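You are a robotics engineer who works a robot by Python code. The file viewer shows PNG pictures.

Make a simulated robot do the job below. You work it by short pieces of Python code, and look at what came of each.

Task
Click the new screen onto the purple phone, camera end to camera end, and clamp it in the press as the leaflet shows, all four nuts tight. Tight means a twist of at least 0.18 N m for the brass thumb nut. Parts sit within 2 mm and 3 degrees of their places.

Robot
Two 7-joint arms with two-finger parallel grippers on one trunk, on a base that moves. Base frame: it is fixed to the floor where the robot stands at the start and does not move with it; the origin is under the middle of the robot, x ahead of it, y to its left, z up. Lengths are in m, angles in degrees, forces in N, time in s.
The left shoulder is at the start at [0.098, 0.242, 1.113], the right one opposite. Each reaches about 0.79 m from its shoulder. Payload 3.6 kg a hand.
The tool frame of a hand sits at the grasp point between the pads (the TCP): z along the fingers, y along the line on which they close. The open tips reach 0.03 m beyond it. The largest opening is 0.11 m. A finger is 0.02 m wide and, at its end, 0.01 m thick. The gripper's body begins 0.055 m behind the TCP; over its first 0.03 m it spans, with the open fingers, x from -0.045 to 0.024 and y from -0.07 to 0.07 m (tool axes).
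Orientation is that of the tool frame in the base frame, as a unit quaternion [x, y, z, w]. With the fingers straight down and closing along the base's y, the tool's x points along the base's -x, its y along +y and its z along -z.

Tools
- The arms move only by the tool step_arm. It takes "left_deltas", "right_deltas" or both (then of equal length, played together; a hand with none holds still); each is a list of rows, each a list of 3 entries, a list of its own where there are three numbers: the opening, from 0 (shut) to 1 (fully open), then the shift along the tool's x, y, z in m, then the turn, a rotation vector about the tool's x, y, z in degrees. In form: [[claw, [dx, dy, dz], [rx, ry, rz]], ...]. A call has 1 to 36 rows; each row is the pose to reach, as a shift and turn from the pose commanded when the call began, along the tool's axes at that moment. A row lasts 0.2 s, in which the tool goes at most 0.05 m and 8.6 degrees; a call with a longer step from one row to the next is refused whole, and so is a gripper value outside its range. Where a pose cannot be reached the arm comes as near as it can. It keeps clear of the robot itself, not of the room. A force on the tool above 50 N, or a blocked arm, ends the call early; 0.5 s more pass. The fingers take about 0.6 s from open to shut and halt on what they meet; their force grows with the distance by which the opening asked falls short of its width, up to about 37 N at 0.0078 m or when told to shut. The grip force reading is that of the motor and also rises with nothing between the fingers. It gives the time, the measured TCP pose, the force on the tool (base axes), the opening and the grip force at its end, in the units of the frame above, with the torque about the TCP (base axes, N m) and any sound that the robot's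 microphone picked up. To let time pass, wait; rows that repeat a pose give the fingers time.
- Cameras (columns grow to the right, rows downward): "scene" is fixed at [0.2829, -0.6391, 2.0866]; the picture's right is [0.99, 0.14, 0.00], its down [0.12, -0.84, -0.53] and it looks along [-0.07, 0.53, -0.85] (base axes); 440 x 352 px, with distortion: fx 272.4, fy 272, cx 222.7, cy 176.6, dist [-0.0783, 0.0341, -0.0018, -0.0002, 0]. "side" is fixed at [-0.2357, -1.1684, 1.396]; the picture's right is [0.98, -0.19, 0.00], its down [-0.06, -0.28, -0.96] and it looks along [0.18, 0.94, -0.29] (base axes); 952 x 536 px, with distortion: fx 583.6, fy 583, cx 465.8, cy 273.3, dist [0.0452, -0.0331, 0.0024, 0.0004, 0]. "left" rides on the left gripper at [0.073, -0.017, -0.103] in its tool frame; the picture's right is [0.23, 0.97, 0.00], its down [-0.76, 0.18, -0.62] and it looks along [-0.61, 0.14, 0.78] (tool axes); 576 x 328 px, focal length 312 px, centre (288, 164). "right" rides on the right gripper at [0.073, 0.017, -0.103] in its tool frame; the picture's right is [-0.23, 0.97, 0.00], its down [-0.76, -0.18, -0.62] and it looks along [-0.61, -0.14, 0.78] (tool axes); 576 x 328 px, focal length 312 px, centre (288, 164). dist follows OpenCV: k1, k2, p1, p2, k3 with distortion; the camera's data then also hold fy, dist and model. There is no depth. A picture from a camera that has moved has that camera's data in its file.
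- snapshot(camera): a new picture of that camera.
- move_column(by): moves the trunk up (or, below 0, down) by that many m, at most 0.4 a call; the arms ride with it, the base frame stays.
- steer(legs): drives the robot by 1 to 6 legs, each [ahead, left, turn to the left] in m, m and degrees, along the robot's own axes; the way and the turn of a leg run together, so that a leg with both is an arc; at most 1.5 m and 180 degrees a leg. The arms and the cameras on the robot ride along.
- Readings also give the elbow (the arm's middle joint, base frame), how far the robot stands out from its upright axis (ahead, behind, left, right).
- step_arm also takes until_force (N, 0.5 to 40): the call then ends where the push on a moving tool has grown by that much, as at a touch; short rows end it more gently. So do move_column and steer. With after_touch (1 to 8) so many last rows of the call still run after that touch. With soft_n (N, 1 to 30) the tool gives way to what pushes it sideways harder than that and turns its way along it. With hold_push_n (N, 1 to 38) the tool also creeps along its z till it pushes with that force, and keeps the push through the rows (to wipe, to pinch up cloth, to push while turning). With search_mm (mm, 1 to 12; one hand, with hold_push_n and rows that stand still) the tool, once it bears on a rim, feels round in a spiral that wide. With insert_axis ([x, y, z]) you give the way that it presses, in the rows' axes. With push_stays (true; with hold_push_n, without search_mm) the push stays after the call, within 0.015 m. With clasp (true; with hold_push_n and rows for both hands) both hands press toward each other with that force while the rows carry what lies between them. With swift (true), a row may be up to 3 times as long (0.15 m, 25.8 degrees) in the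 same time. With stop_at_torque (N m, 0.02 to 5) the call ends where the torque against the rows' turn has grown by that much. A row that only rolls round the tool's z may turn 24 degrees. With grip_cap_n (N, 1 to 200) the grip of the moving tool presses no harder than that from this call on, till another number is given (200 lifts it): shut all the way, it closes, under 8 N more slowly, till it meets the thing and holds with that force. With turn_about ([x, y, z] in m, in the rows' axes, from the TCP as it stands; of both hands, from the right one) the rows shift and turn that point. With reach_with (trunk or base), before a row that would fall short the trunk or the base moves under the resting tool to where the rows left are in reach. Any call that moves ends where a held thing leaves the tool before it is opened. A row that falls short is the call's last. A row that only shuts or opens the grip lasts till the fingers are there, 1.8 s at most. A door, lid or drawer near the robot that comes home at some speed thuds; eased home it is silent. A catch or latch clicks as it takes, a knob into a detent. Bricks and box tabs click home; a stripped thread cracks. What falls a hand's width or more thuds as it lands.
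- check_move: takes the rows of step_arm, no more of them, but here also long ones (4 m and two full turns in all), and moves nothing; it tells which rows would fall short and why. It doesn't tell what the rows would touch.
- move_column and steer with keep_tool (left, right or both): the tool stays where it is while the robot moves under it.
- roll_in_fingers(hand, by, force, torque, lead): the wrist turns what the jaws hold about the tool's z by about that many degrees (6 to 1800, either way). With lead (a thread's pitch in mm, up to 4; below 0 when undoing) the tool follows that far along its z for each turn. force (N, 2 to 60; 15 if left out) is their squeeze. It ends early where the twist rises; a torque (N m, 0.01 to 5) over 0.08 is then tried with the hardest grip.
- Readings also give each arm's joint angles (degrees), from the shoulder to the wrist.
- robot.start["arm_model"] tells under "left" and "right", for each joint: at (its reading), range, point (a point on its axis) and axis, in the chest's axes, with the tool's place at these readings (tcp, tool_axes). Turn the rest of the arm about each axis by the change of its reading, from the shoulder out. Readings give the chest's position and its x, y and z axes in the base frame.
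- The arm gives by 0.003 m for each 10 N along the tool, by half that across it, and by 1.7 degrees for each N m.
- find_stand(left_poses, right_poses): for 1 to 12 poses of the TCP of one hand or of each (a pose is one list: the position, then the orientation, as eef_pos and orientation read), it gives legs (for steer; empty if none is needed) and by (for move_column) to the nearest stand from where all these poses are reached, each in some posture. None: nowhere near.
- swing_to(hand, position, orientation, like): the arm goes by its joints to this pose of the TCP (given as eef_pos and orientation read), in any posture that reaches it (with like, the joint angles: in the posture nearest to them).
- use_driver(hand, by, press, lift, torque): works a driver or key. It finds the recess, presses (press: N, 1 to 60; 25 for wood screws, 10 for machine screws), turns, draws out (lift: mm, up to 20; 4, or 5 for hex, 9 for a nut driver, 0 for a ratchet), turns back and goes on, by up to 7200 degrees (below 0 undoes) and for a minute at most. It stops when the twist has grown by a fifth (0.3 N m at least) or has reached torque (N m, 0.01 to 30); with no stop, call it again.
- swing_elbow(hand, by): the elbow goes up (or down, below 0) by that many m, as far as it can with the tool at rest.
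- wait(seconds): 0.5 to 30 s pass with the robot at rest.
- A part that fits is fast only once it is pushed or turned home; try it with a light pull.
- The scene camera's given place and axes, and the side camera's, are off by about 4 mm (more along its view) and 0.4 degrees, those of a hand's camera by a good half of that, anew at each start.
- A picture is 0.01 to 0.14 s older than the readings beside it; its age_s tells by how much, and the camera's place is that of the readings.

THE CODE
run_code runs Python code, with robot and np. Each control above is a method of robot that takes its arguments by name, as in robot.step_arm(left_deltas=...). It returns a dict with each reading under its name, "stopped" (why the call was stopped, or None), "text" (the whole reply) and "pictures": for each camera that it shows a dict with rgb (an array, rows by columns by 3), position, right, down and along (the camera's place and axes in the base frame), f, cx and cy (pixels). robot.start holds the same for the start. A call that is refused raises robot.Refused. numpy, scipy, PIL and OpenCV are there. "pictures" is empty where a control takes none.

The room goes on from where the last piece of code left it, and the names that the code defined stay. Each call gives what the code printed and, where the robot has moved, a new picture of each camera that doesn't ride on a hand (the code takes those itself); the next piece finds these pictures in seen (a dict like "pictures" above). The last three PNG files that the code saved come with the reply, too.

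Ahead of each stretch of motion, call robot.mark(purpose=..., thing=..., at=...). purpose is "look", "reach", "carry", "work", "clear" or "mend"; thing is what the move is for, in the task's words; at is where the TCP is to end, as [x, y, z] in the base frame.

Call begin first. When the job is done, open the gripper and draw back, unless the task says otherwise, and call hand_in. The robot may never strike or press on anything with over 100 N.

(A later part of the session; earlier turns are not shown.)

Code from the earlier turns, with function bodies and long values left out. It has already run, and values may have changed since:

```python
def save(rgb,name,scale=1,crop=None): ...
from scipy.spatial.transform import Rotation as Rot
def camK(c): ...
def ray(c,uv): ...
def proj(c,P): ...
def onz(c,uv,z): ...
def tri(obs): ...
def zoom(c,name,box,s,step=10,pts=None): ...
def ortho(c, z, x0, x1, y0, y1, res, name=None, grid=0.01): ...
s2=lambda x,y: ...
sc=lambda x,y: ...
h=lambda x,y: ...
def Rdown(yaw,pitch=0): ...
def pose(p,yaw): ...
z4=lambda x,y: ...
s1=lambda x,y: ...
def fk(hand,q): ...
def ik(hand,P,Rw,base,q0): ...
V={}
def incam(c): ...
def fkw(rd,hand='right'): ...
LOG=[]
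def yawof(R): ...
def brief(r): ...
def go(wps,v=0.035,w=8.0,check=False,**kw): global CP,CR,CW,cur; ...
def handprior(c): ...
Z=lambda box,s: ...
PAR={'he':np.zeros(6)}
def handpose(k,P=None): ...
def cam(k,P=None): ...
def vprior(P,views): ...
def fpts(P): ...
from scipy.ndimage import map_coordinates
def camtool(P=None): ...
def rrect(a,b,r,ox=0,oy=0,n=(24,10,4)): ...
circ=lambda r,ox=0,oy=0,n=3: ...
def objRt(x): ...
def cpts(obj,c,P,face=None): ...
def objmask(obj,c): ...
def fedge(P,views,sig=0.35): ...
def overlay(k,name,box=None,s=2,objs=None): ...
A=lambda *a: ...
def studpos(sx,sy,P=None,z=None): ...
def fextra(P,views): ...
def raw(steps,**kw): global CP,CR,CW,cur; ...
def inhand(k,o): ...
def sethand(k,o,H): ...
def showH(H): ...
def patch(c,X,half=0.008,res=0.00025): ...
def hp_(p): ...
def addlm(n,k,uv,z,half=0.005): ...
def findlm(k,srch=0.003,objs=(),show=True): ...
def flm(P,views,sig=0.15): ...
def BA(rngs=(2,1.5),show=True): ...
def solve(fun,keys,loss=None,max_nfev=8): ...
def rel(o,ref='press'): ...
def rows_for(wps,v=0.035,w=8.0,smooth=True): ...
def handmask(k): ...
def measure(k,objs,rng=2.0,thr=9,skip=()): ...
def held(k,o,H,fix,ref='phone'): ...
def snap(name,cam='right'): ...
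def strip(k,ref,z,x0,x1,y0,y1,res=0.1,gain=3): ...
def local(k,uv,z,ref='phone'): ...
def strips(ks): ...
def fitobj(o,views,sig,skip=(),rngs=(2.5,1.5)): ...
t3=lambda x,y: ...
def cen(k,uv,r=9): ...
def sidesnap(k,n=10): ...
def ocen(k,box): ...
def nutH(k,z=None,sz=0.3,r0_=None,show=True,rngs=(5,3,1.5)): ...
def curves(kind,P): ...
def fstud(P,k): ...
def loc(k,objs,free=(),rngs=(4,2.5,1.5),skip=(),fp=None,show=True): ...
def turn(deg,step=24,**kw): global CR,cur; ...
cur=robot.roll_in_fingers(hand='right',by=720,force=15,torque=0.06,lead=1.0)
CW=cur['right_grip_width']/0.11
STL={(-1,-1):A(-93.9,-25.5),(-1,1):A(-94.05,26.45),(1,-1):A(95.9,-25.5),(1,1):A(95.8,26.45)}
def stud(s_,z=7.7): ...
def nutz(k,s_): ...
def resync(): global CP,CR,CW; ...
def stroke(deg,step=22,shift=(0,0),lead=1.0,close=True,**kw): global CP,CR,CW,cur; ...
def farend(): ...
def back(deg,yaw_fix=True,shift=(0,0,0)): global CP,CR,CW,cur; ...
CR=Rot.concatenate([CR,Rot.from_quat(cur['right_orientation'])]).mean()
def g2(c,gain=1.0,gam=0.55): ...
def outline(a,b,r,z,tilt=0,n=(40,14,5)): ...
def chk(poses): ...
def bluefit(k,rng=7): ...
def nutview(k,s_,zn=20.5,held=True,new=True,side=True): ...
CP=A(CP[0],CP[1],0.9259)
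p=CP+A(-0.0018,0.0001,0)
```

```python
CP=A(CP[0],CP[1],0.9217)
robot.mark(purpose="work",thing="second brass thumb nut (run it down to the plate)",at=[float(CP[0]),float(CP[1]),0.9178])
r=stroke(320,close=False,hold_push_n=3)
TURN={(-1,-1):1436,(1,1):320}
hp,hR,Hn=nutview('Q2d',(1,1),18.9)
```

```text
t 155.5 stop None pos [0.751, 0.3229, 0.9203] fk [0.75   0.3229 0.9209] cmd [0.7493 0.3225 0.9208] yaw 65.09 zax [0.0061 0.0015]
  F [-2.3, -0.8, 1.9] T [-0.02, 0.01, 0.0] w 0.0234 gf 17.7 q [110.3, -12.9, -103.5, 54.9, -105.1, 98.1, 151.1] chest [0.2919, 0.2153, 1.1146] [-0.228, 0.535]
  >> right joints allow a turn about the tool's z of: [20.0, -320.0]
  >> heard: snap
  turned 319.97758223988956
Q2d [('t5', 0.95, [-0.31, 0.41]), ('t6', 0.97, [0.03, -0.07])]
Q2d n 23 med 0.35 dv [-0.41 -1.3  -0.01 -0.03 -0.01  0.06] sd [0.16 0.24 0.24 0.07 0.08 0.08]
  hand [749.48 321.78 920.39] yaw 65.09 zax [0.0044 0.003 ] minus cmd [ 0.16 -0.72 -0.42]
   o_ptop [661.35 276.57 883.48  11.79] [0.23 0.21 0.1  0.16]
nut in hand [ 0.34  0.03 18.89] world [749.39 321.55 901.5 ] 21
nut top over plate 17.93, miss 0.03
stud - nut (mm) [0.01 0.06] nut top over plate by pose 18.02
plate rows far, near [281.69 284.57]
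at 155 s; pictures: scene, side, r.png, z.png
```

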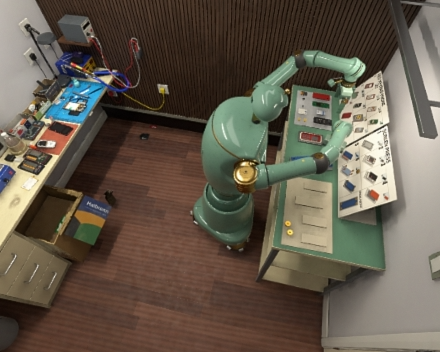

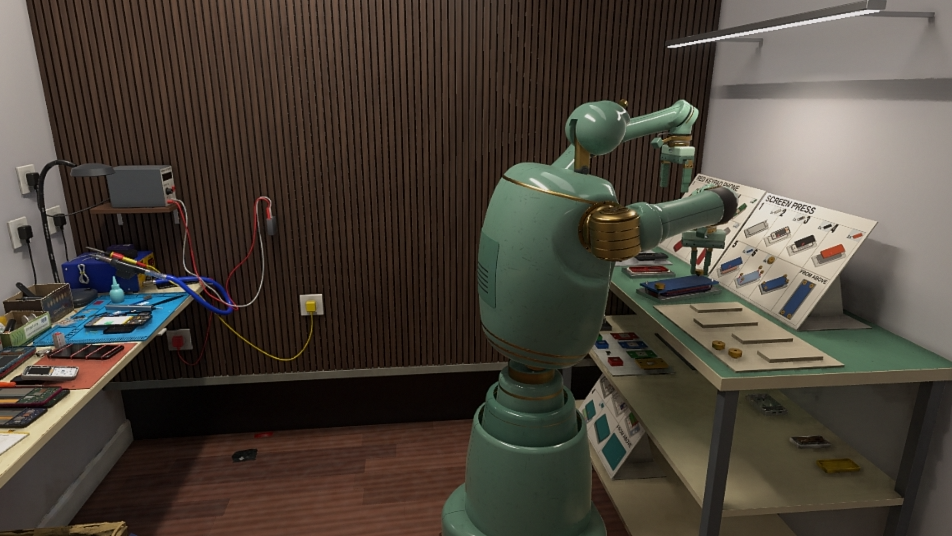

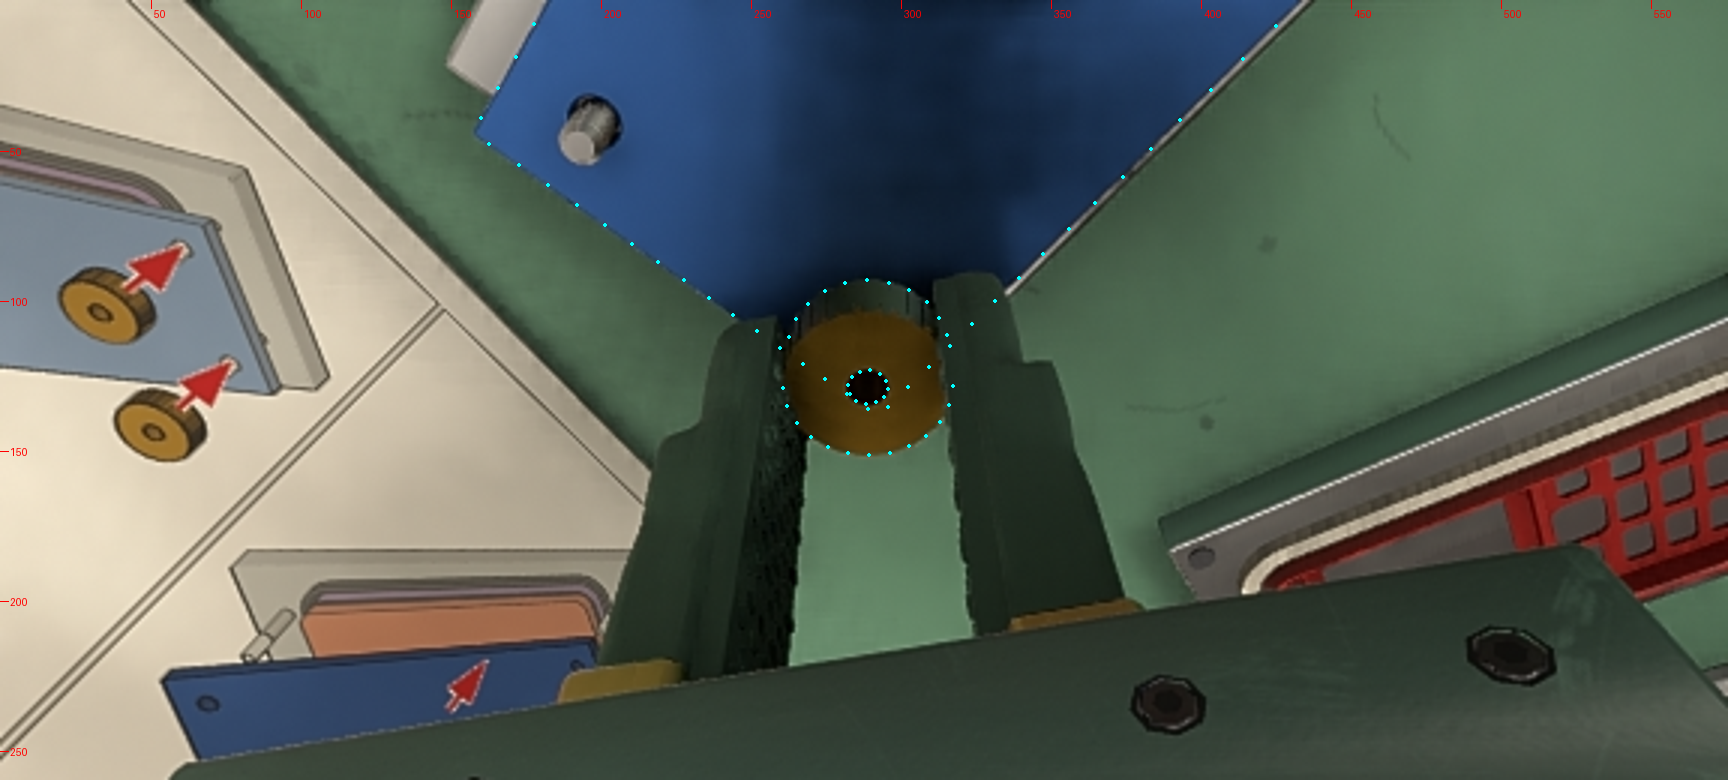

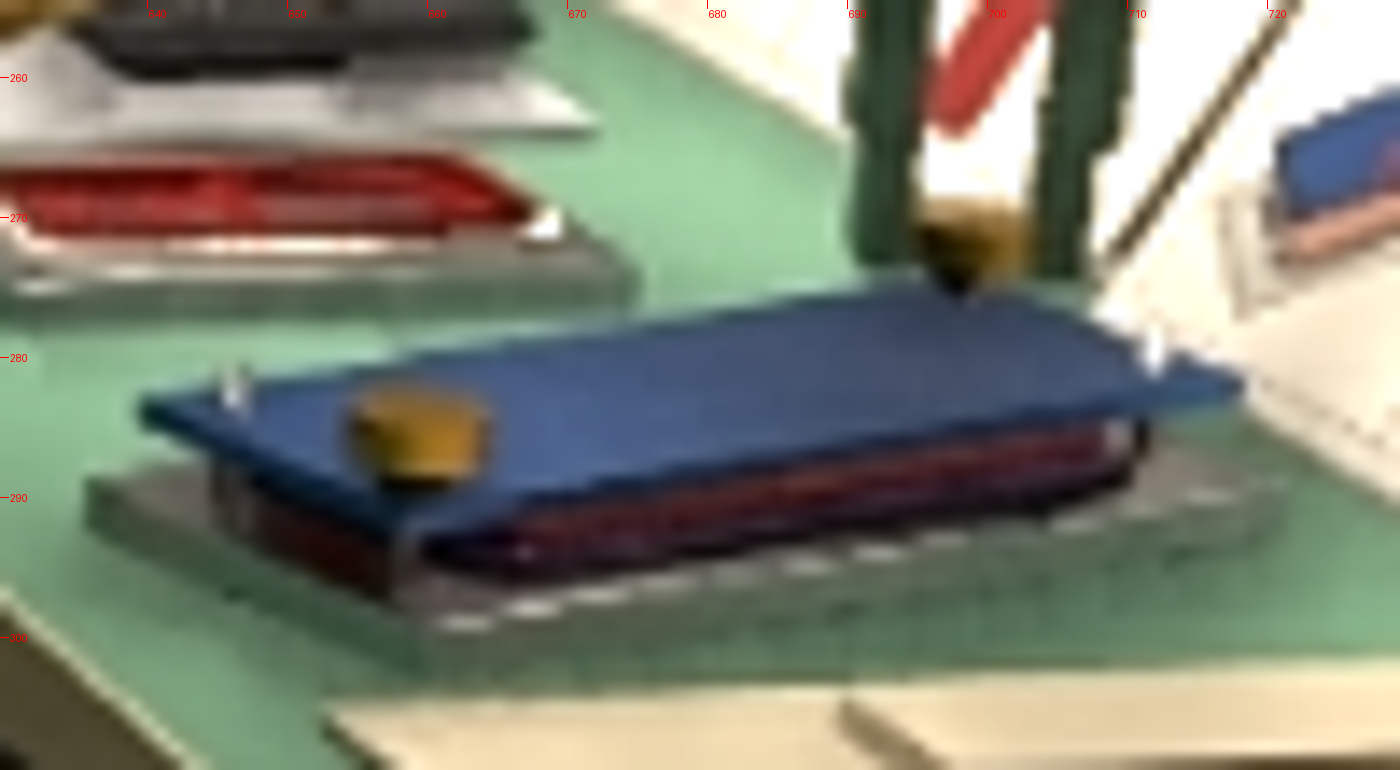

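```python
SND=[(48.8,'snap'),(133.4,'pop'),(136.4,'snap'),(152.0,'pop'),(155.5,'snap')]
def brief(r):
    R=Rot.from_quat(r['right_orientation'])
    print('t',r['t'],'fk',np.round(fkw(r)[0]*1000,1),'cmd',np.round(CP*1000,1),'yaw %.1f'%yawof(R),'F',r['right_force'],'T',r['right_torque'],'w',r['right_grip_width'],'gf',r['right_grip_force'],'j7',r['right_joint angles'][6])
    known=('t:','left_','right_eef','right_ori','right_force','right_torque','right_grip','right_joint','right_elbow','trunk travel','robot x','stands out','chest ','right joints allow')
    for l in r['text'].split('\n'):
        if not l.startswith(known): print('  >>',l)
        if l.startswith('heard') and (r['t'],l[7:]) not in SND: SND.append((r['t'],l[7:]))
def back(deg,lift=0.0):
    global cur,CR,CP,CW
    n=int(np.ceil(deg/23.7));rows=[[0.33,[0,0,0],[0,0,0]]]+[[0.33,[0,0,-lift*1e-3*min(1,(i+1)/2)],[0,0,-deg*(i+1)/n]] for i in range(n)]
    cur=robot.step_arm(right_deltas=rows);CW=0.33;CP=CP+CR.apply(rows[-1][1]);CR=CR*Rot.from_rotvec([0,0,-deg],degrees=True);brief(cur)
def openview(k,s_,h):
    """open fingers round a nut whose top is about h over the plate: gives the shift (tool x,y mm) that centres it, and its depth in the hand"""
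    c=snap(k);handprior(c);PAR['v_'+k]=np.zeros(6);PAR['o_ptop'][2]=883.5;c['held']=('n4',(np.diag([-1.,1,-1]),A(0.3,0,20)));bluefit(k)
    hp,hR=loc(k,[],['ptop'],rngs=(1.5,1.2),fp=A(2,2,.1,.6),show=False);z=hp[2]*1000-PAR['o_ptop'][2]-h
    Hn=nutH(k,z,sz=0.05,rngs=(7,4,2.5,1.5),show=False);print(k,'hand',np.round(hp*1000,1),'plate',np.round(PAR['o_ptop'],2),'stud',np.round(stud(s_)[:2]*1000,1),'in hand',np.round(Hn[1],2),end=' ');nutz(k,s_)
    overlay(k,'r.png',(0,0,576,260),3,['ptop','_n'])
    return Hn[1][:2]-A(0.4,0.05),z
back(283,lift=1.8)
sh,zn=openview('Q2e',(1,1),18.1);print(sh,zn)
```

```text
t 158.8 fk [750.5 322.4 921.4] cmd [749.3 322.5 922.6] yaw -11.8 F [-0.8, -0.8, 0.7] T [-0.01, -0.02, 0.01] w 0.0367 gf 0.0 j7 -131.0
Q2e hand [750.4 322.6 921.3] plate [661.44 275.56 883.49  12.6 ] stud [748.8 321.9] in hand [ 0.36 -0.57 19.73] nut top over plate 19.51, miss 0.92
[-0.0443 -0.616 ] 19.757713438265704
at 159 s; pictures: scene, side, r.png
```

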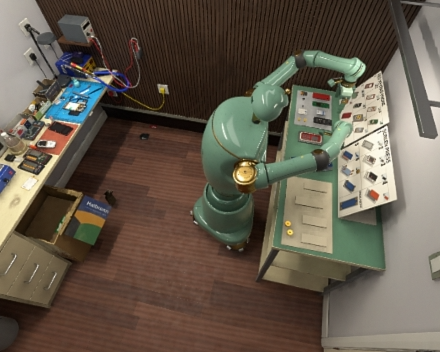

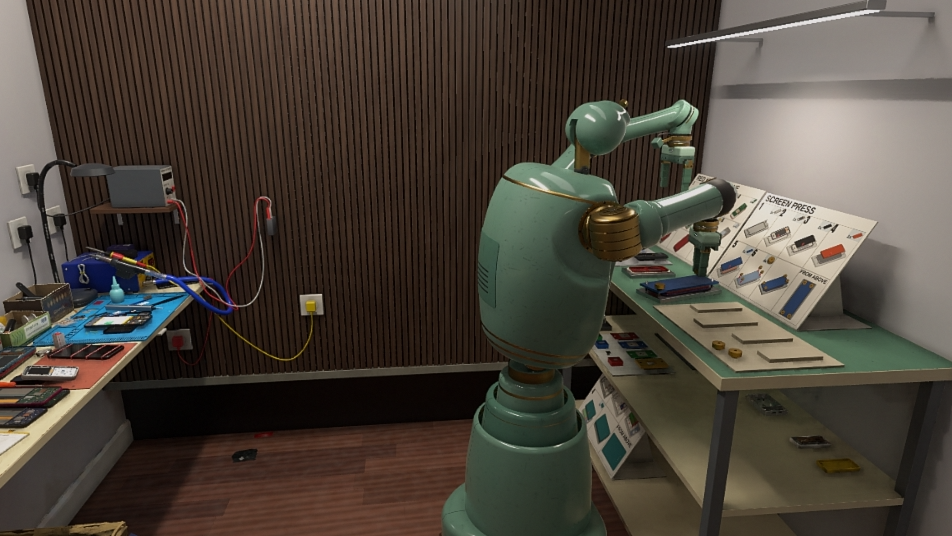

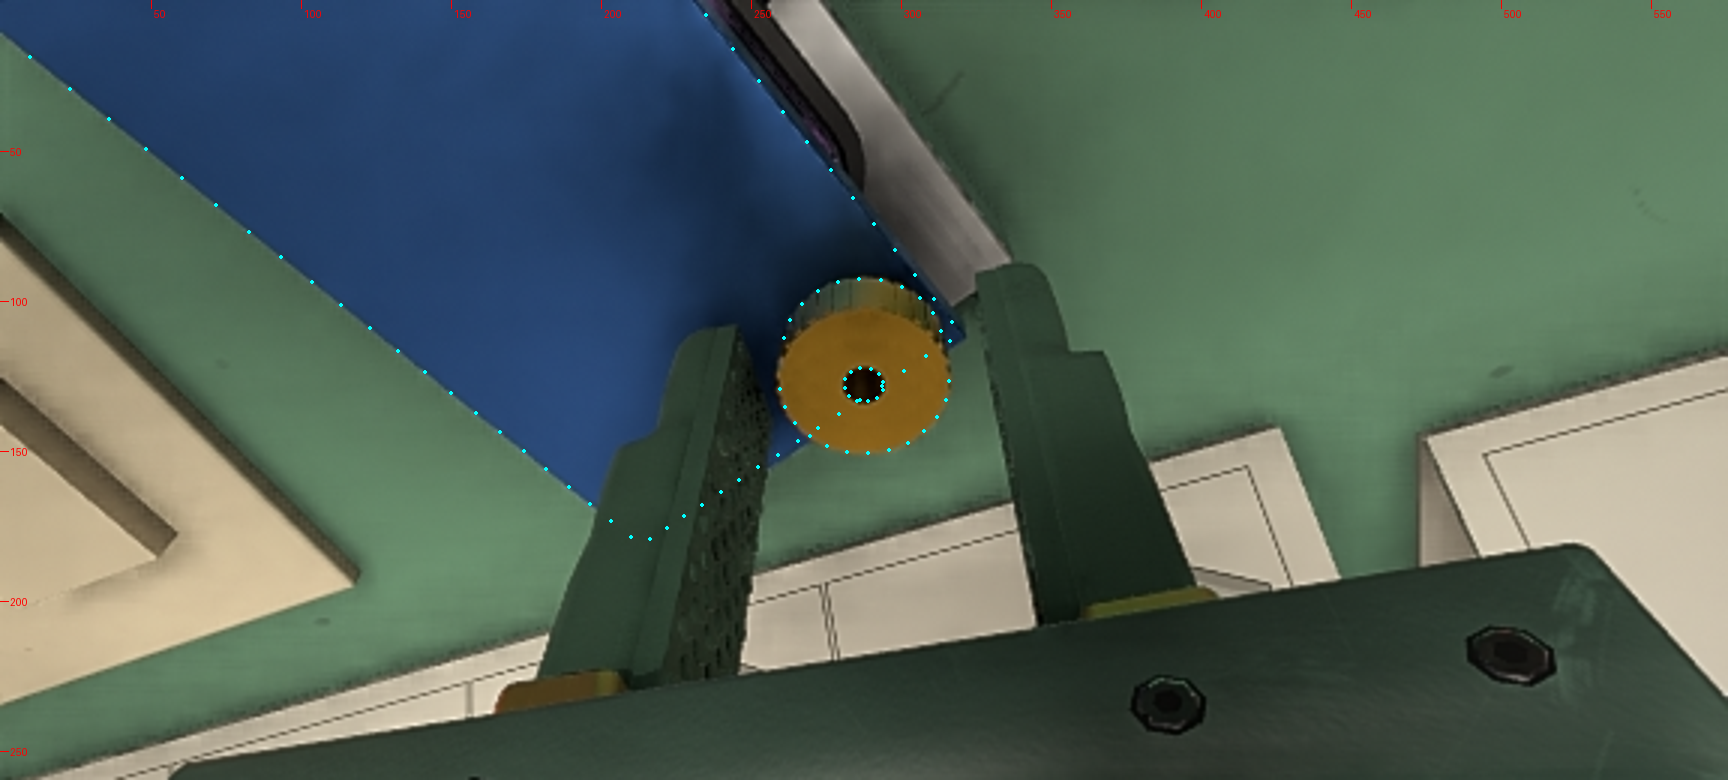

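```python
s_=(1,1)
for i in range(3):
    r=stroke(283,step=23.6,shift=tuple(sh*0.7) if np.linalg.norm(sh)>0.9 else (0,0),grip_cap_n=15);TURN[s_]+=283
    if r['stopped'] or abs(r['right_torque'][2])>0.1: break
    back(283)
    sh,zn=openview('Q2f%d'%i,s_,19.1-TURN[s_]/360);print(sh,zn,TURN)
    if np.linalg.norm(sh)>2.5: break
farend()
```

```text
t 162.4 fk [750.6 322.9 921.4] cmd [749.3 322.5 921.8] yaw 65.1 F [-1.2, 2.4, 0.5] T [0.01, -0.05, -0.04] w 0.0236 gf 13.4 j7 150.7
  turned 283.08784186520126
t 165.7 fk [750.4 322.6 920.6] cmd [749.3 322.5 921.8] yaw -11.5 F [-0.9, -0.6, 0.1] T [0.03, 0.04, 0.0] w 0.0367 gf 0.0 j7 -131.8
Q2f0 hand [750.6 322.7 919.9] plate [661.41 275.46 883.49  12.78] stud [748.7 322. ] in hand [ 0.52 -0.45 18.97] nut top over plate 19.01, miss 1.01
[ 0.1159 -0.5035] 18.992163159103665 {(-1, -1): 1436, (1, 1): 603}
t 169.4 fk [750.4 322.5 920. ] cmd [749.3 322.5 921. ] yaw 64.8 F [-2.2, 0.0, 0.2] T [0.04, -0.02, -0.01] w 0.0237 gf 14.6 j7 151.2
  turned 283.6847525994184
t 172.7 fk [751.3 322.3 920.8] cmd [749.3 322.5 921. ] yaw -11.6 F [-0.2, -0.3, -0.5] T [0.03, 0.0, 0.02] w 0.0364 gf 0.0 j7 -132.1
Q2f1 hand [750.4 323.1 919.9] plate [661.41 275.13 883.48  13.35] stud [748.2 322.6] in hand [ 1.13 -0.44 19.73] nut top over plate 17.83, miss 0.75
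[ 0.7333 -0.4941] 19.74764687057907 {(-1, -1): 1436, (1, 1): 886}
t 176.4 fk [749.4 324.2 920. ] cmd [749.3 322.5 920.3] yaw 64.9 F [1.0, 3.0, 1.2] T [0.01, -0.04, 0.01] w 0.0237 gf 14.0 j7 151.4
  turned 283.4742534529855
t 179.7 fk [748.1 322.8 919.8] cmd [749.3 322.5 920.3] yaw -11.8 F [-0.2, 0.9, -0.3] T [0.0, -0.02, 0.01] w 0.0366 gf 0.1 j7 -131.2
Q2f2 hand [750.1 322.7 919.2] plate [661.22 275.66 883.51  12.82] stud [748.4 322.3] in hand [-0.14  0.12 19.84] nut top over plate 18.00, miss 1.29
[-0.5414  0.0731] 19.86810678150082 {(-1, -1): 1436, (1, 1): 1169}
plate rows far, near [281.87 284.51]
at 180 s; pictures: scene, side, r.png, z.png
```

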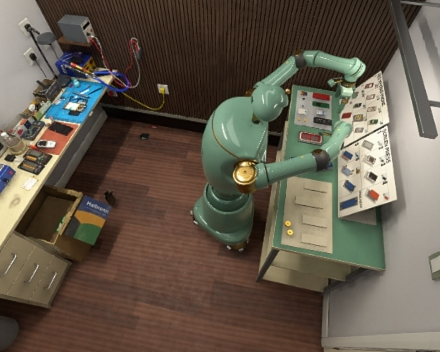

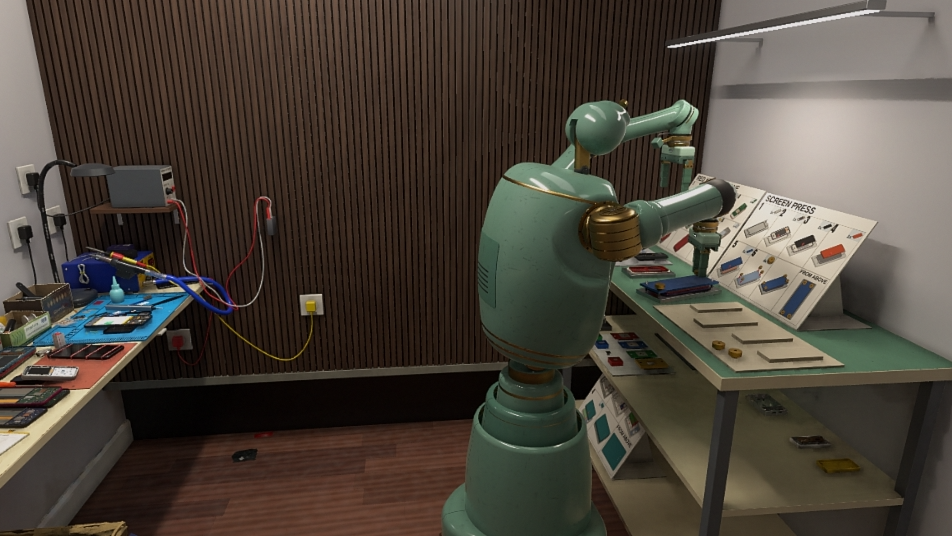

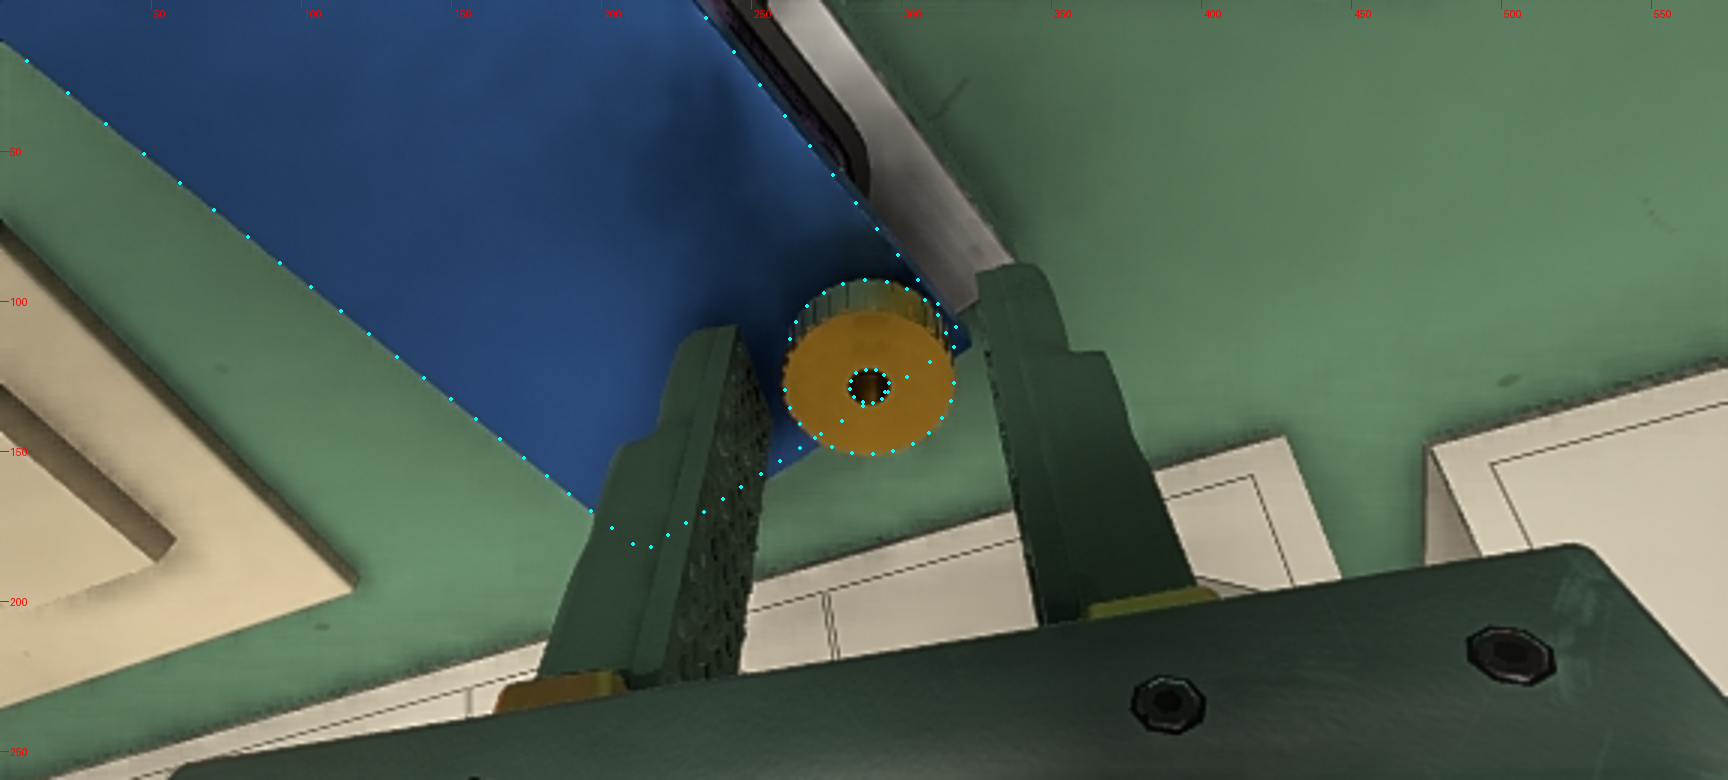

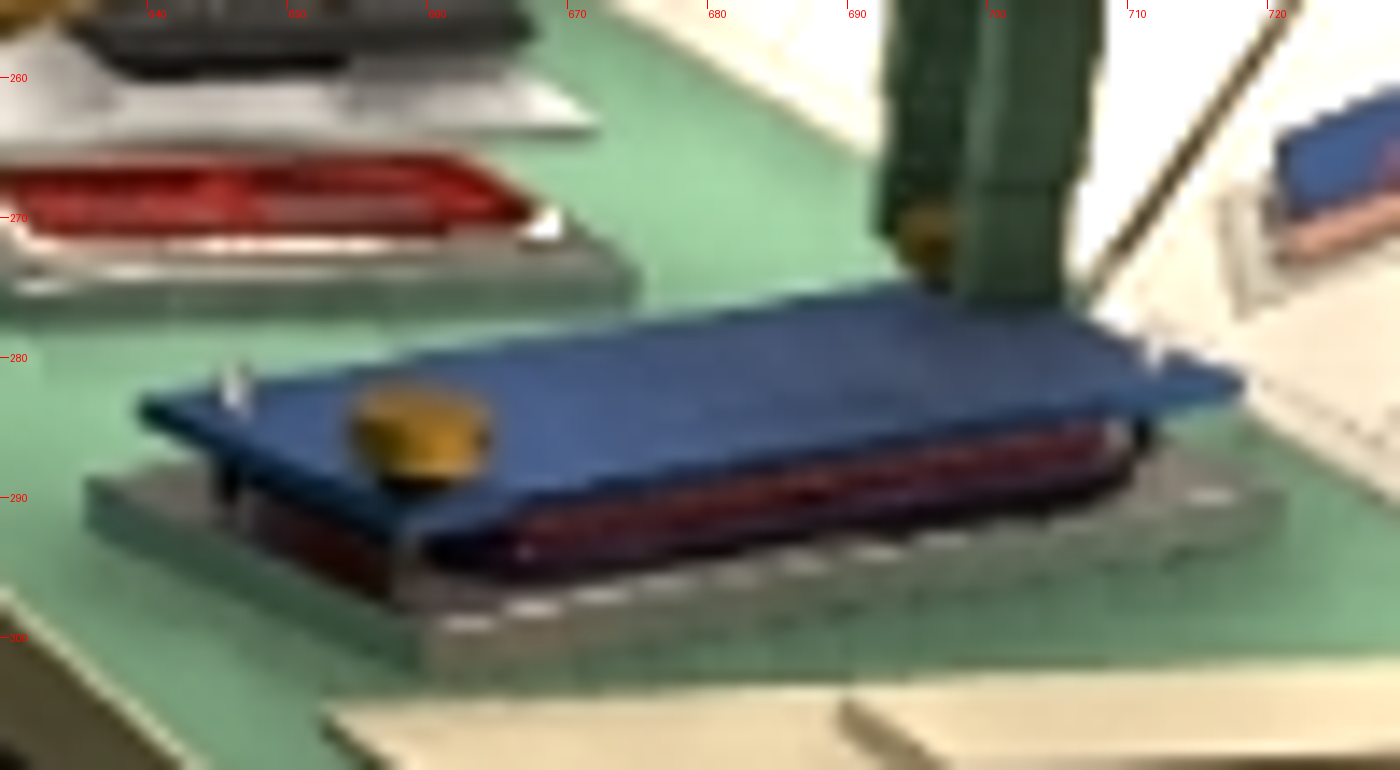

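```python
r=stroke(270,step=23,grip_cap_n=15,stop_at_torque=0.12);TURN[s_]+=270
PAR['o_ptop']=A(662.7,275.9,883.5,12.5)
hp,hR,Hn=nutview('Q2g',s_,19.5)
```

```text
t 183.4 fk [748.6 323.4 919.1] cmd [749.3 322.5 919.5] yaw 77.7 F [-2.4, -0.9, 0.3] T [-0.01, 0.04, 0.07] w 0.0235 gf 13.4 j7 138.3
  turned 270.5211576281395
Q2g [('t1', 0.99, [-0.07, 0.84]), ('t3', 0.98, [-0.01, 0.67]), ('t5', 0.98, [-0.01, 0.01])]
Q2g n 23 med 0.43 dv [ 0.85 -1.88 -0.76 -0.07 -0.06  0.11] sd [0.16 0.21 0.3  0.08 0.07 0.07]
  hand [749.87 321.53 917.42] yaw 77.83 zax [0.0007 0.0007] minus cmd [ 0.55 -0.97 -2.08]
   o_ptop [661.7  275.54 883.5   11.9 ] [0.25 0.16 0.1  0.14]
nut in hand [ 0.24  0.01 19.49] world [749.82 321.31 897.92] 24
nut top over plate 15.34, miss 0.10
stud - nut (mm) [-0.15 -0.56] nut top over plate by pose 14.43
plate rows far, near [281.84 284.56]
at 183 s; pictures: scene, side, r.png, z.png
```

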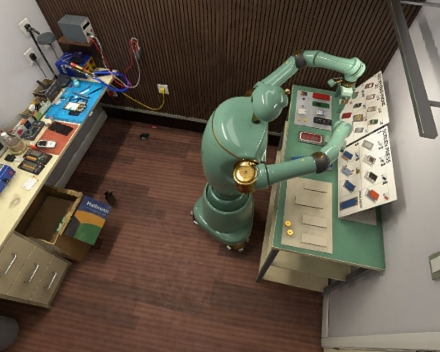

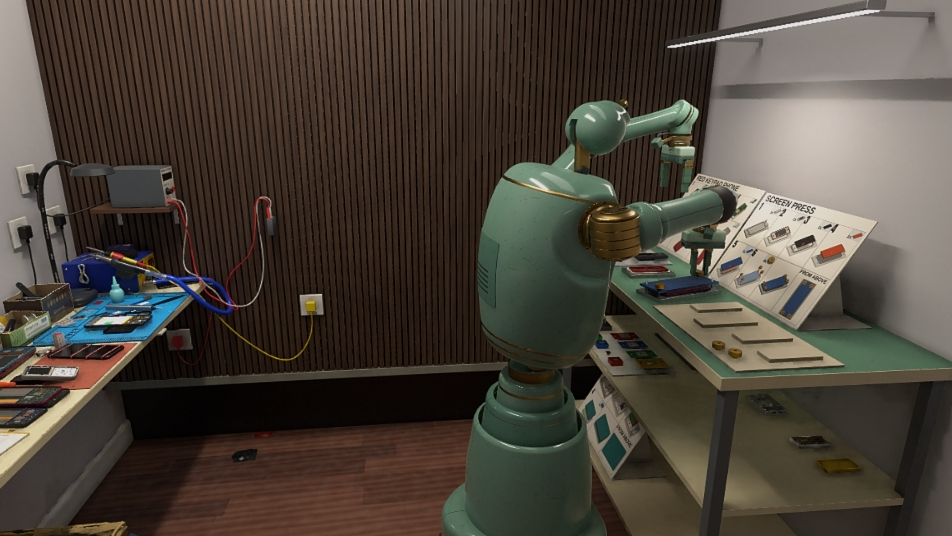

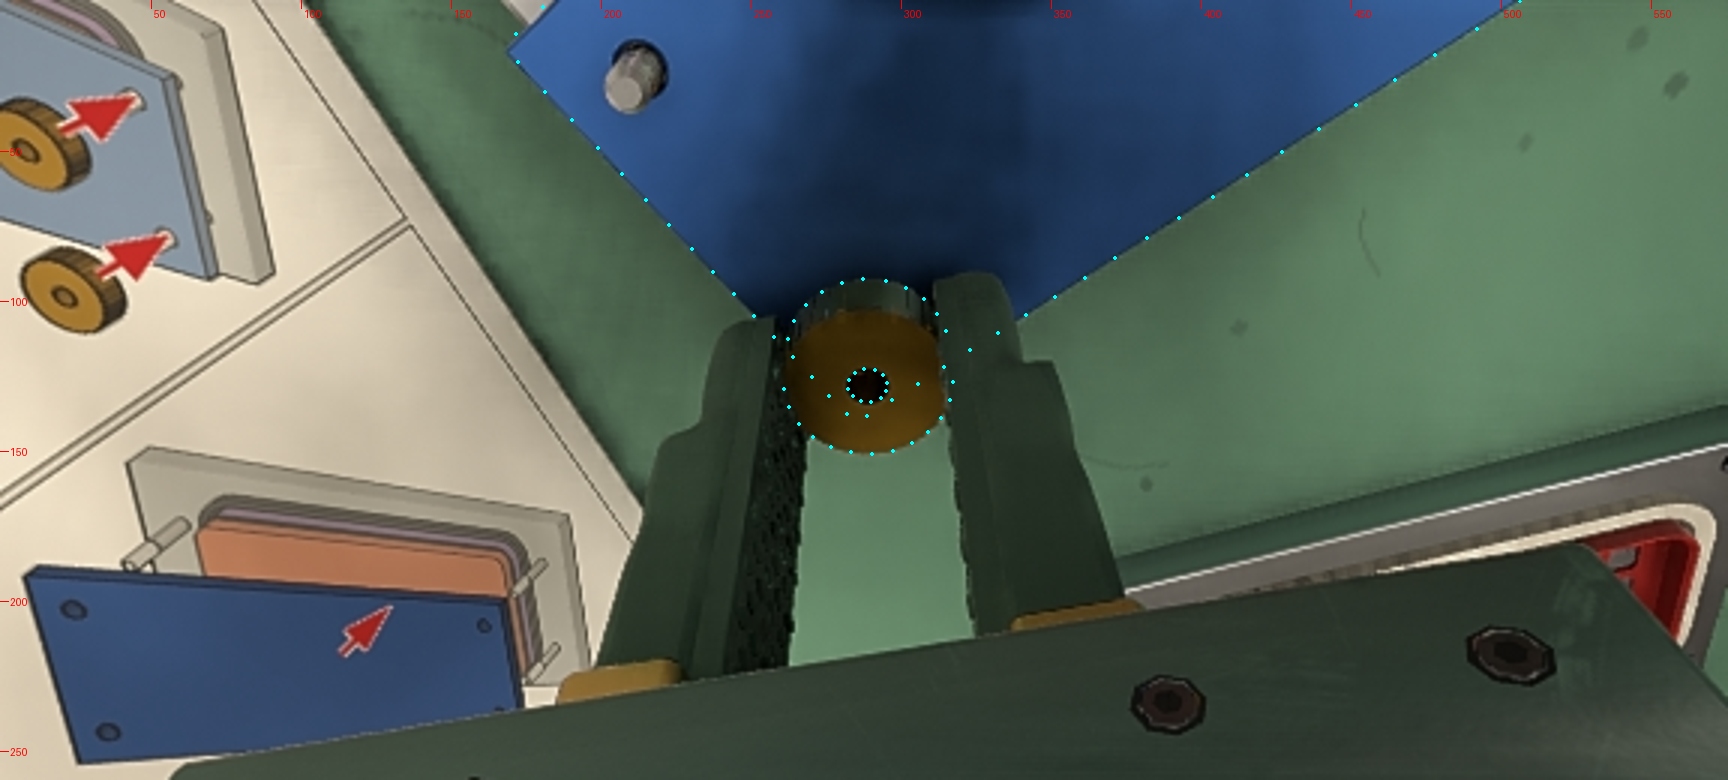

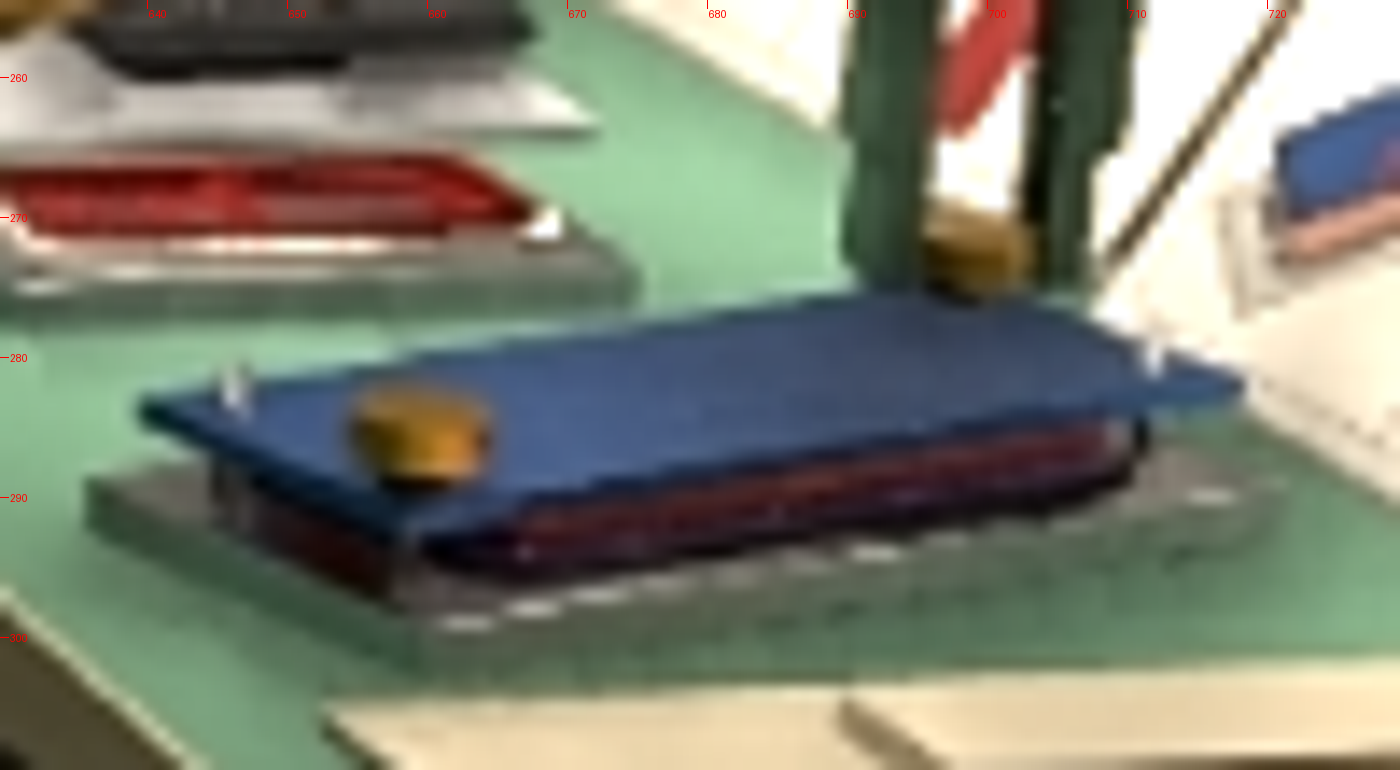

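```python
n2=PAR['o_n2']/1000;g_=A(n2[0]-0.0013,n2[1],0.8932);R2=Rdown(-115)
robot.mark(purpose="reach",thing="third brass thumb nut",at=[float(x) for x in g_])
raw([(CP.copy(),CR,0.33)])
wp=[(CP+A(0,0,0.02),Rdown(-268),0.34),(A(0.70,0.225,0.955),Rdown(-228),0.38),(A(0.61,0.04,0.95),Rdown(-172),0.38),(g_+A(0.002,0.004,0.026),Rdown(-122),0.38),(g_+A(0,0,0.008),R2,0.36),(g_,R2,0.34)]
rows=rows_for(wp,0.035,8.3);print(len(rows));print(np.round([np.r_[CP+CR.apply(r_[1]),r_[2][2]] for r_ in rows],4))
go(wp,v=0.035,w=8.3,check=True)
```

```text
t 183.9 fk [749.3 323.8 919.4] cmd [749.3 322.5 919.5] yaw 78.2 F [0.0, 0.0, 0.5] T [-0.03, 0.02, -0.01] w 0.0367 gf 0.1 j7 137.7
  >> right_mean force: [-1.25, -0.33, -0.72]
21
[[   0.7493    0.3225    0.9268   -4.2224]
 [   0.7493    0.3225    0.9385  -12.6673]
 [   0.7466    0.3172    0.944   -21.1121]
 [   0.7379    0.3       0.9486  -29.557 ]
 [   0.7253    0.2753    0.9521  -38.0019]
 [   0.7115    0.2479    0.9543  -46.4467]
 [   0.6988    0.2225    0.955   -54.8916]
 [   0.6863    0.1971    0.9548  -63.3364]
 [   0.6729    0.1694    0.9544  -71.7813]
 [   0.6589    0.1402    0.9538  -80.2261]
 [   0.6446    0.1105    0.9529  -88.671 ]
 [   0.6305    0.0814    0.9519  -97.1159]
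 [   0.6168    0.0537    0.9507 -105.5607]
 [   0.6037    0.0276    0.9492 -114.0056]
 [   0.5893   -0.0004    0.9468 -122.4504]
 [   0.5745   -0.0289    0.9432 -130.8953]
 [   0.5606   -0.0554    0.9382 -139.3401]
 [   0.5489   -0.0776    0.9317 -147.785 ]
 [   0.5408   -0.093     0.9234 -156.2299]
 [   0.5371   -0.1005    0.9087 -164.6747]
 [   0.5368   -0.1011    0.8932 -167.    ]]
21 every row is in reach
at 184 s; pictures: scene, side
```

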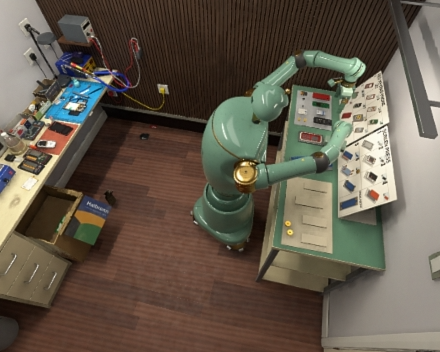

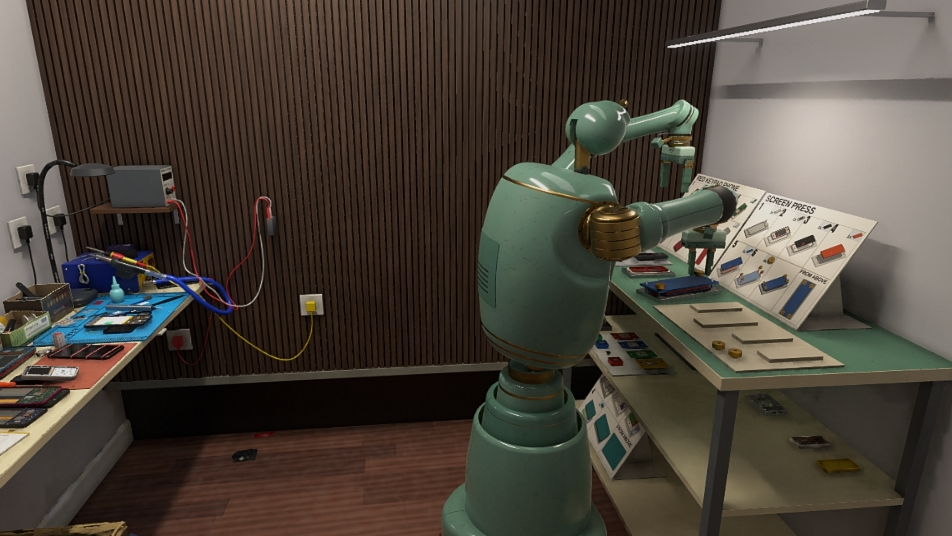

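```python
def go2(wps,tail=(),v=0.035,w=8.3,head=(),**kw):
    """smooth path, then further single rows (pos,claw) at the last orientation"""
    global CP,CR,CW,cur
    rows=list(head)+rows_for(wps,v,w)
    for p_,c_ in tail: rows.append([float(c_),CR.inv().apply(np.array(p_)-CP).tolist(),rows[-1][2]])
    r=robot.step_arm(right_deltas=rows,**kw);cur=r
    CP=CP+CR.apply(rows[-1][1]);CR=wps[-1][1];CW=rows[-1][0]
    if r['stopped']: print('STOPPED: commanded pose needs resync')
    LOG.append(({k:x for k,x in r.items() if k!='pictures'},CP.copy(),CR));brief(r);return r
go2([(CP+A(0,0,0.02),Rdown(-266),0.34),(A(0.70,0.225,0.955),Rdown(-228),0.38),(A(0.61,0.04,0.95),Rdown(-176),0.38),(g_+A(0.002,0.004,0.030),Rdown(-123),0.38),(g_+A(0,0,0.02),R2,0.38)],tail=[(g_+A(0,0,0.011),0.38),(g_+A(0,0,0.004),0.38),(g_,0.34)])
c=snap('P3');hp,hR=loc('P3',['mat'],['n2'],rngs=(6,4,2.5,1.5),fp=A(3,3,.1));print(inhand('P3','n2')[1])
overlay('P3','r.png',None,3,['mat','n2','n1'])
```

```text
t 188.4 fk [541.  -99.8 915.8] cmd [ 536.8 -101.1  893.2] yaw -119.2 F [0.3, 0.2, 0.7] T [0.0, 0.02, 0.01] w 0.0426 gf 0.0 j7 -33.6
  >> right hand out of reach, approached as far as the arm can: row 21 (row 21: joint 4 at its end (1 is at the shoulder); short by 0.007 m and 4.0 degrees)
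P3 []
P3 n 68 med 0.35 dv [ 0.6  -0.11 -1.1   0.04 -0.01  0.11] sd [0.18 0.34 0.31 0.07 0.07 0.05]
  hand [ 541.95 -100.27  913.99] yaw -119.17 zax [-0.0069  0.0071] minus cmd [ 5.17  0.82 20.79]
   o_n2 [ 538.41 -101.02  870.32] [0.1  0.25 0.1 ]
[-2.5105 -2.3061 43.6893]
at 188 s; pictures: scene, side, r.png
```

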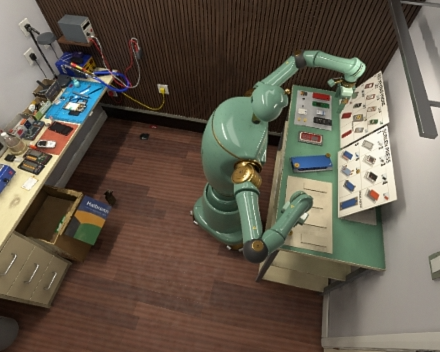

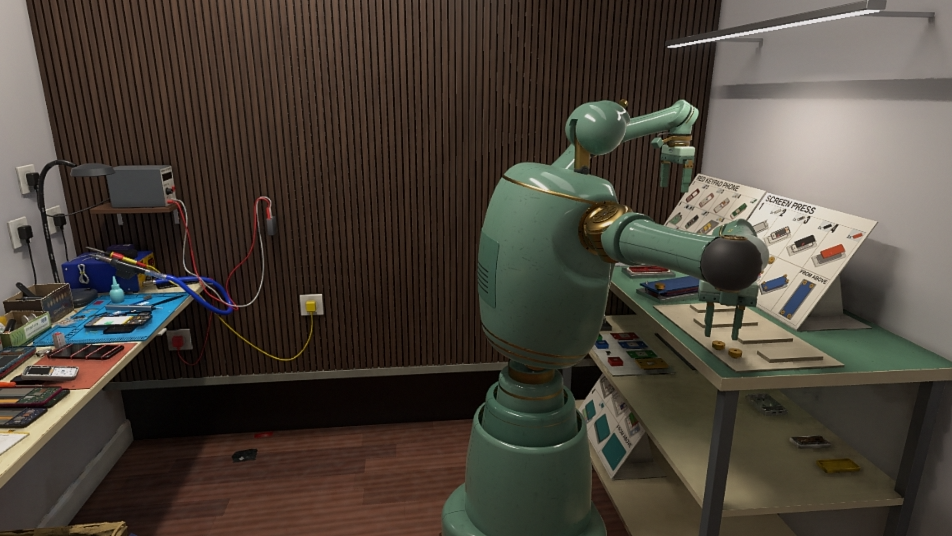

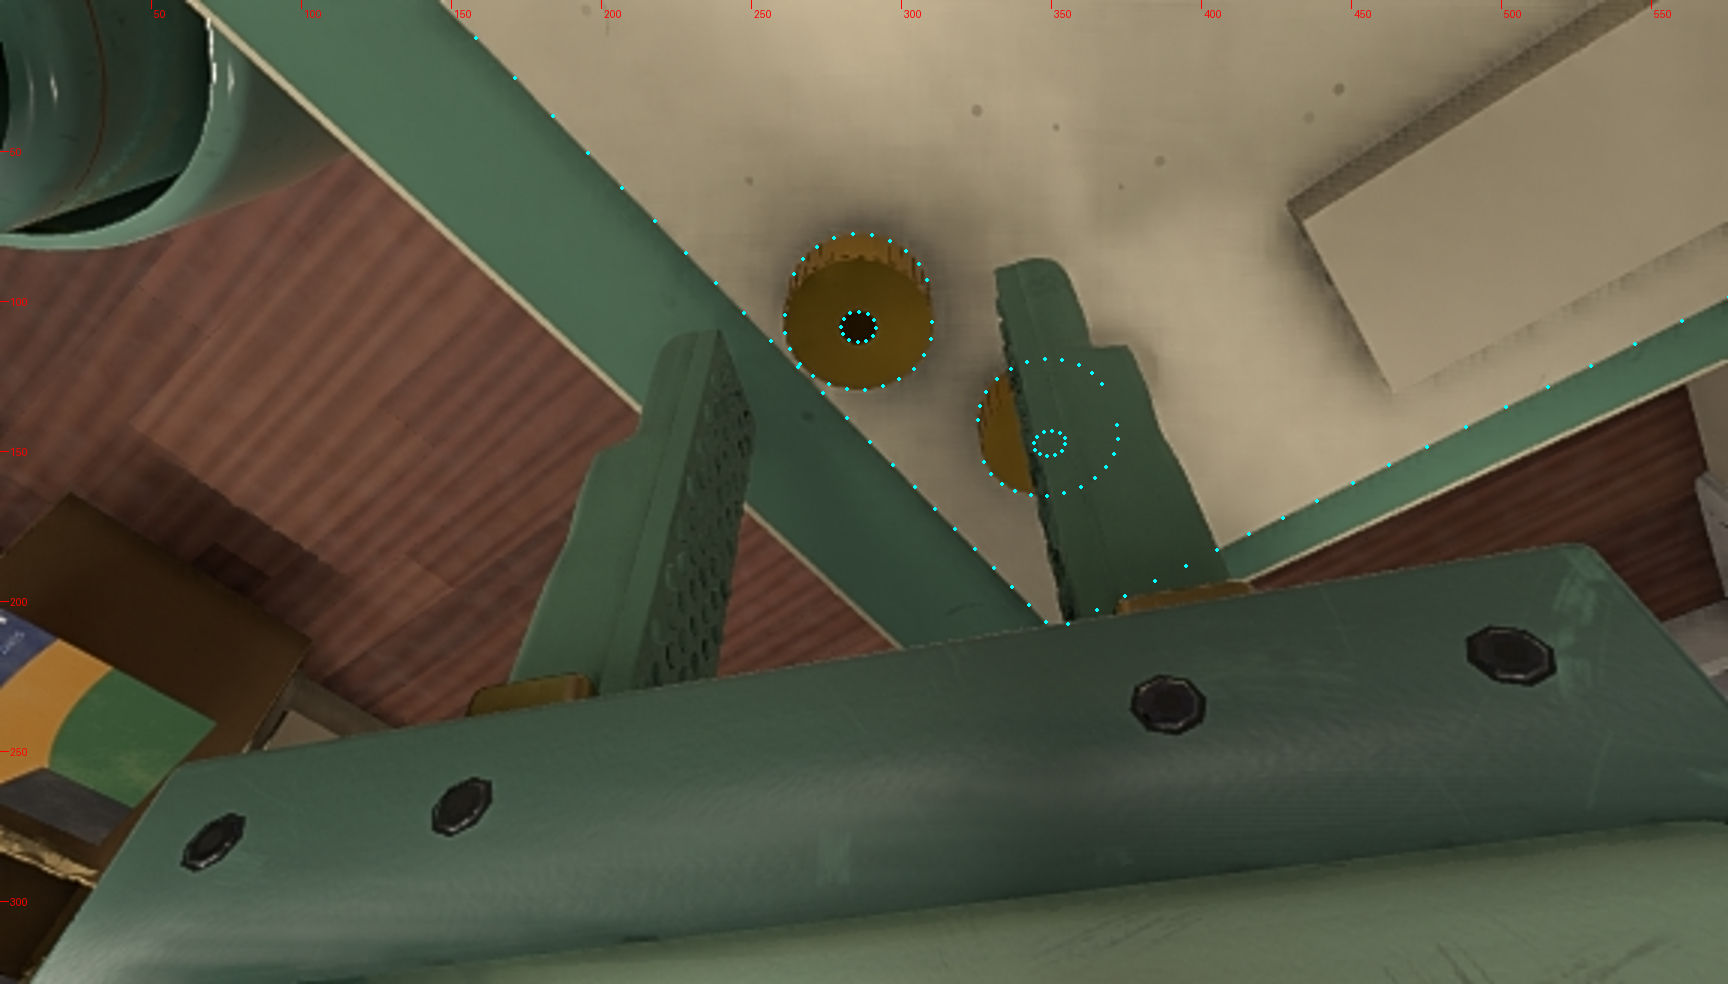

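```python
print(cur['text'])
resync();CW=0.38;print(CP,yawof(CR))
print([j['range'] for j in robot.start['arm_model']['right']['joints']] if 'joints' in robot.start['arm_model']['right'] else robot.start['arm_model']['right'])
for y in(-119,-110):
    chk([(A(0.5385,-0.101,0.905),Rdown(y)),(A(0.5380,-0.101,0.8905),Rdown(y))])
chk([(A(0.548,-0.144,0.915),Rdown(-119)),(A(0.548,-0.144,0.8905),Rdown(-119))])
```

```text
t: 188.4
left_eef_pos: [0.7383, 0.4873, 1.1449]
left_orientation: [-0.001, 1.0, 0.0, 0.0]
left_force: [1.2, 0.8, 0.6]
left_torque: [0.0, 0.02, 0.0]
left_grip_width: 0.1099
left_grip_force: 0.1
left_joint angles: [137.2, 43.1, -100.6, 84.2, 163.3, -133.8, 91.6]
left_elbow: [0.5158, 0.6525, 1.2478]
right_eef_pos: [0.5421, -0.1, 0.9145]
right_orientation: [0.863, 0.506, -0.002, -0.004]
right_force: [0.3, 0.2, 0.7]
right_torque: [0.0, 0.02, 0.01]
right_grip_width: 0.0426
right_grip_force: 0.0
right_joint angles: [134.8, 83.4, -125.0, 143.6, -121.9, 102.9, -33.6]
right_elbow: [0.3726, -0.3354, 1.1275]
right hand out of reach, approached as far as the arm can: row 21 (row 21: joint 4 at its end (1 is at the shoulder); short by 0.007 m and 4.0 degrees)
right joints allow a turn about the tool's z of: [200.0, -140.0]
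trunk travel left (down, up): [-0.228, 0.535]
robot x, y, heading: [0.2149, 0.2166, 0.3]
stands out: [0.58, 0.302, 0.505, 0.616]
chest position: [0.2908, 0.2157, 1.1158]
chest axes: [[0.9755, 0.0031, -0.22], [-0.0032, 1.0, -0.0001], [0.22, 0.0008, 0.9755]]
[ 0.5413 -0.0999  0.9154] -119.24944296338313
{'at': [138.69, 34.65, -92.82, 113.85, -94.07, 115.61, -138.72], 'range': [[-66.0, 170.0], [-23.0, 147.0], [-147.0, 147.0], [2.0, 144.0], [-164.0, 164.0], [-164.0, 164.0], [-172.0, 172.0]], 'point': [[0.0193, -0.1737, 0.0001], [0.0193, -0.2418, 0.0001], [0.0701, -0.295, 0.058], [0.2006, -0.3952, 0.2045], [0.2344, -0.3103, 0.2359], [0.2651, -0.1181, 0.2576], [0.2771, -0.1181, 0.2039]], 'axis': [[0.0, -1.0, -0.0001], [0.7516, 0.0, -0.6596], [0.5426, -0.5686, 0.6182], [-0.7322, 0.0404, 0.6799], [0.1571, 0.9814, 0.1108], [-0.4489, 0.6507, -0.6125], [0.2176, 0.0001, -0.976]], 'slides': [False, False, False, False, False, False, False], 'tcp': [0.3065, -0.1181, 0.0721], 'tool_axes': [[-0.976, -0.0001, -0.2176], [-0.0002, 1.0, 0.0], [0.2176, 0.0001, -0.976]]}
every row is in reach
every row is in reach
every row is in reach
at 188 s; pictures: scene, side
```

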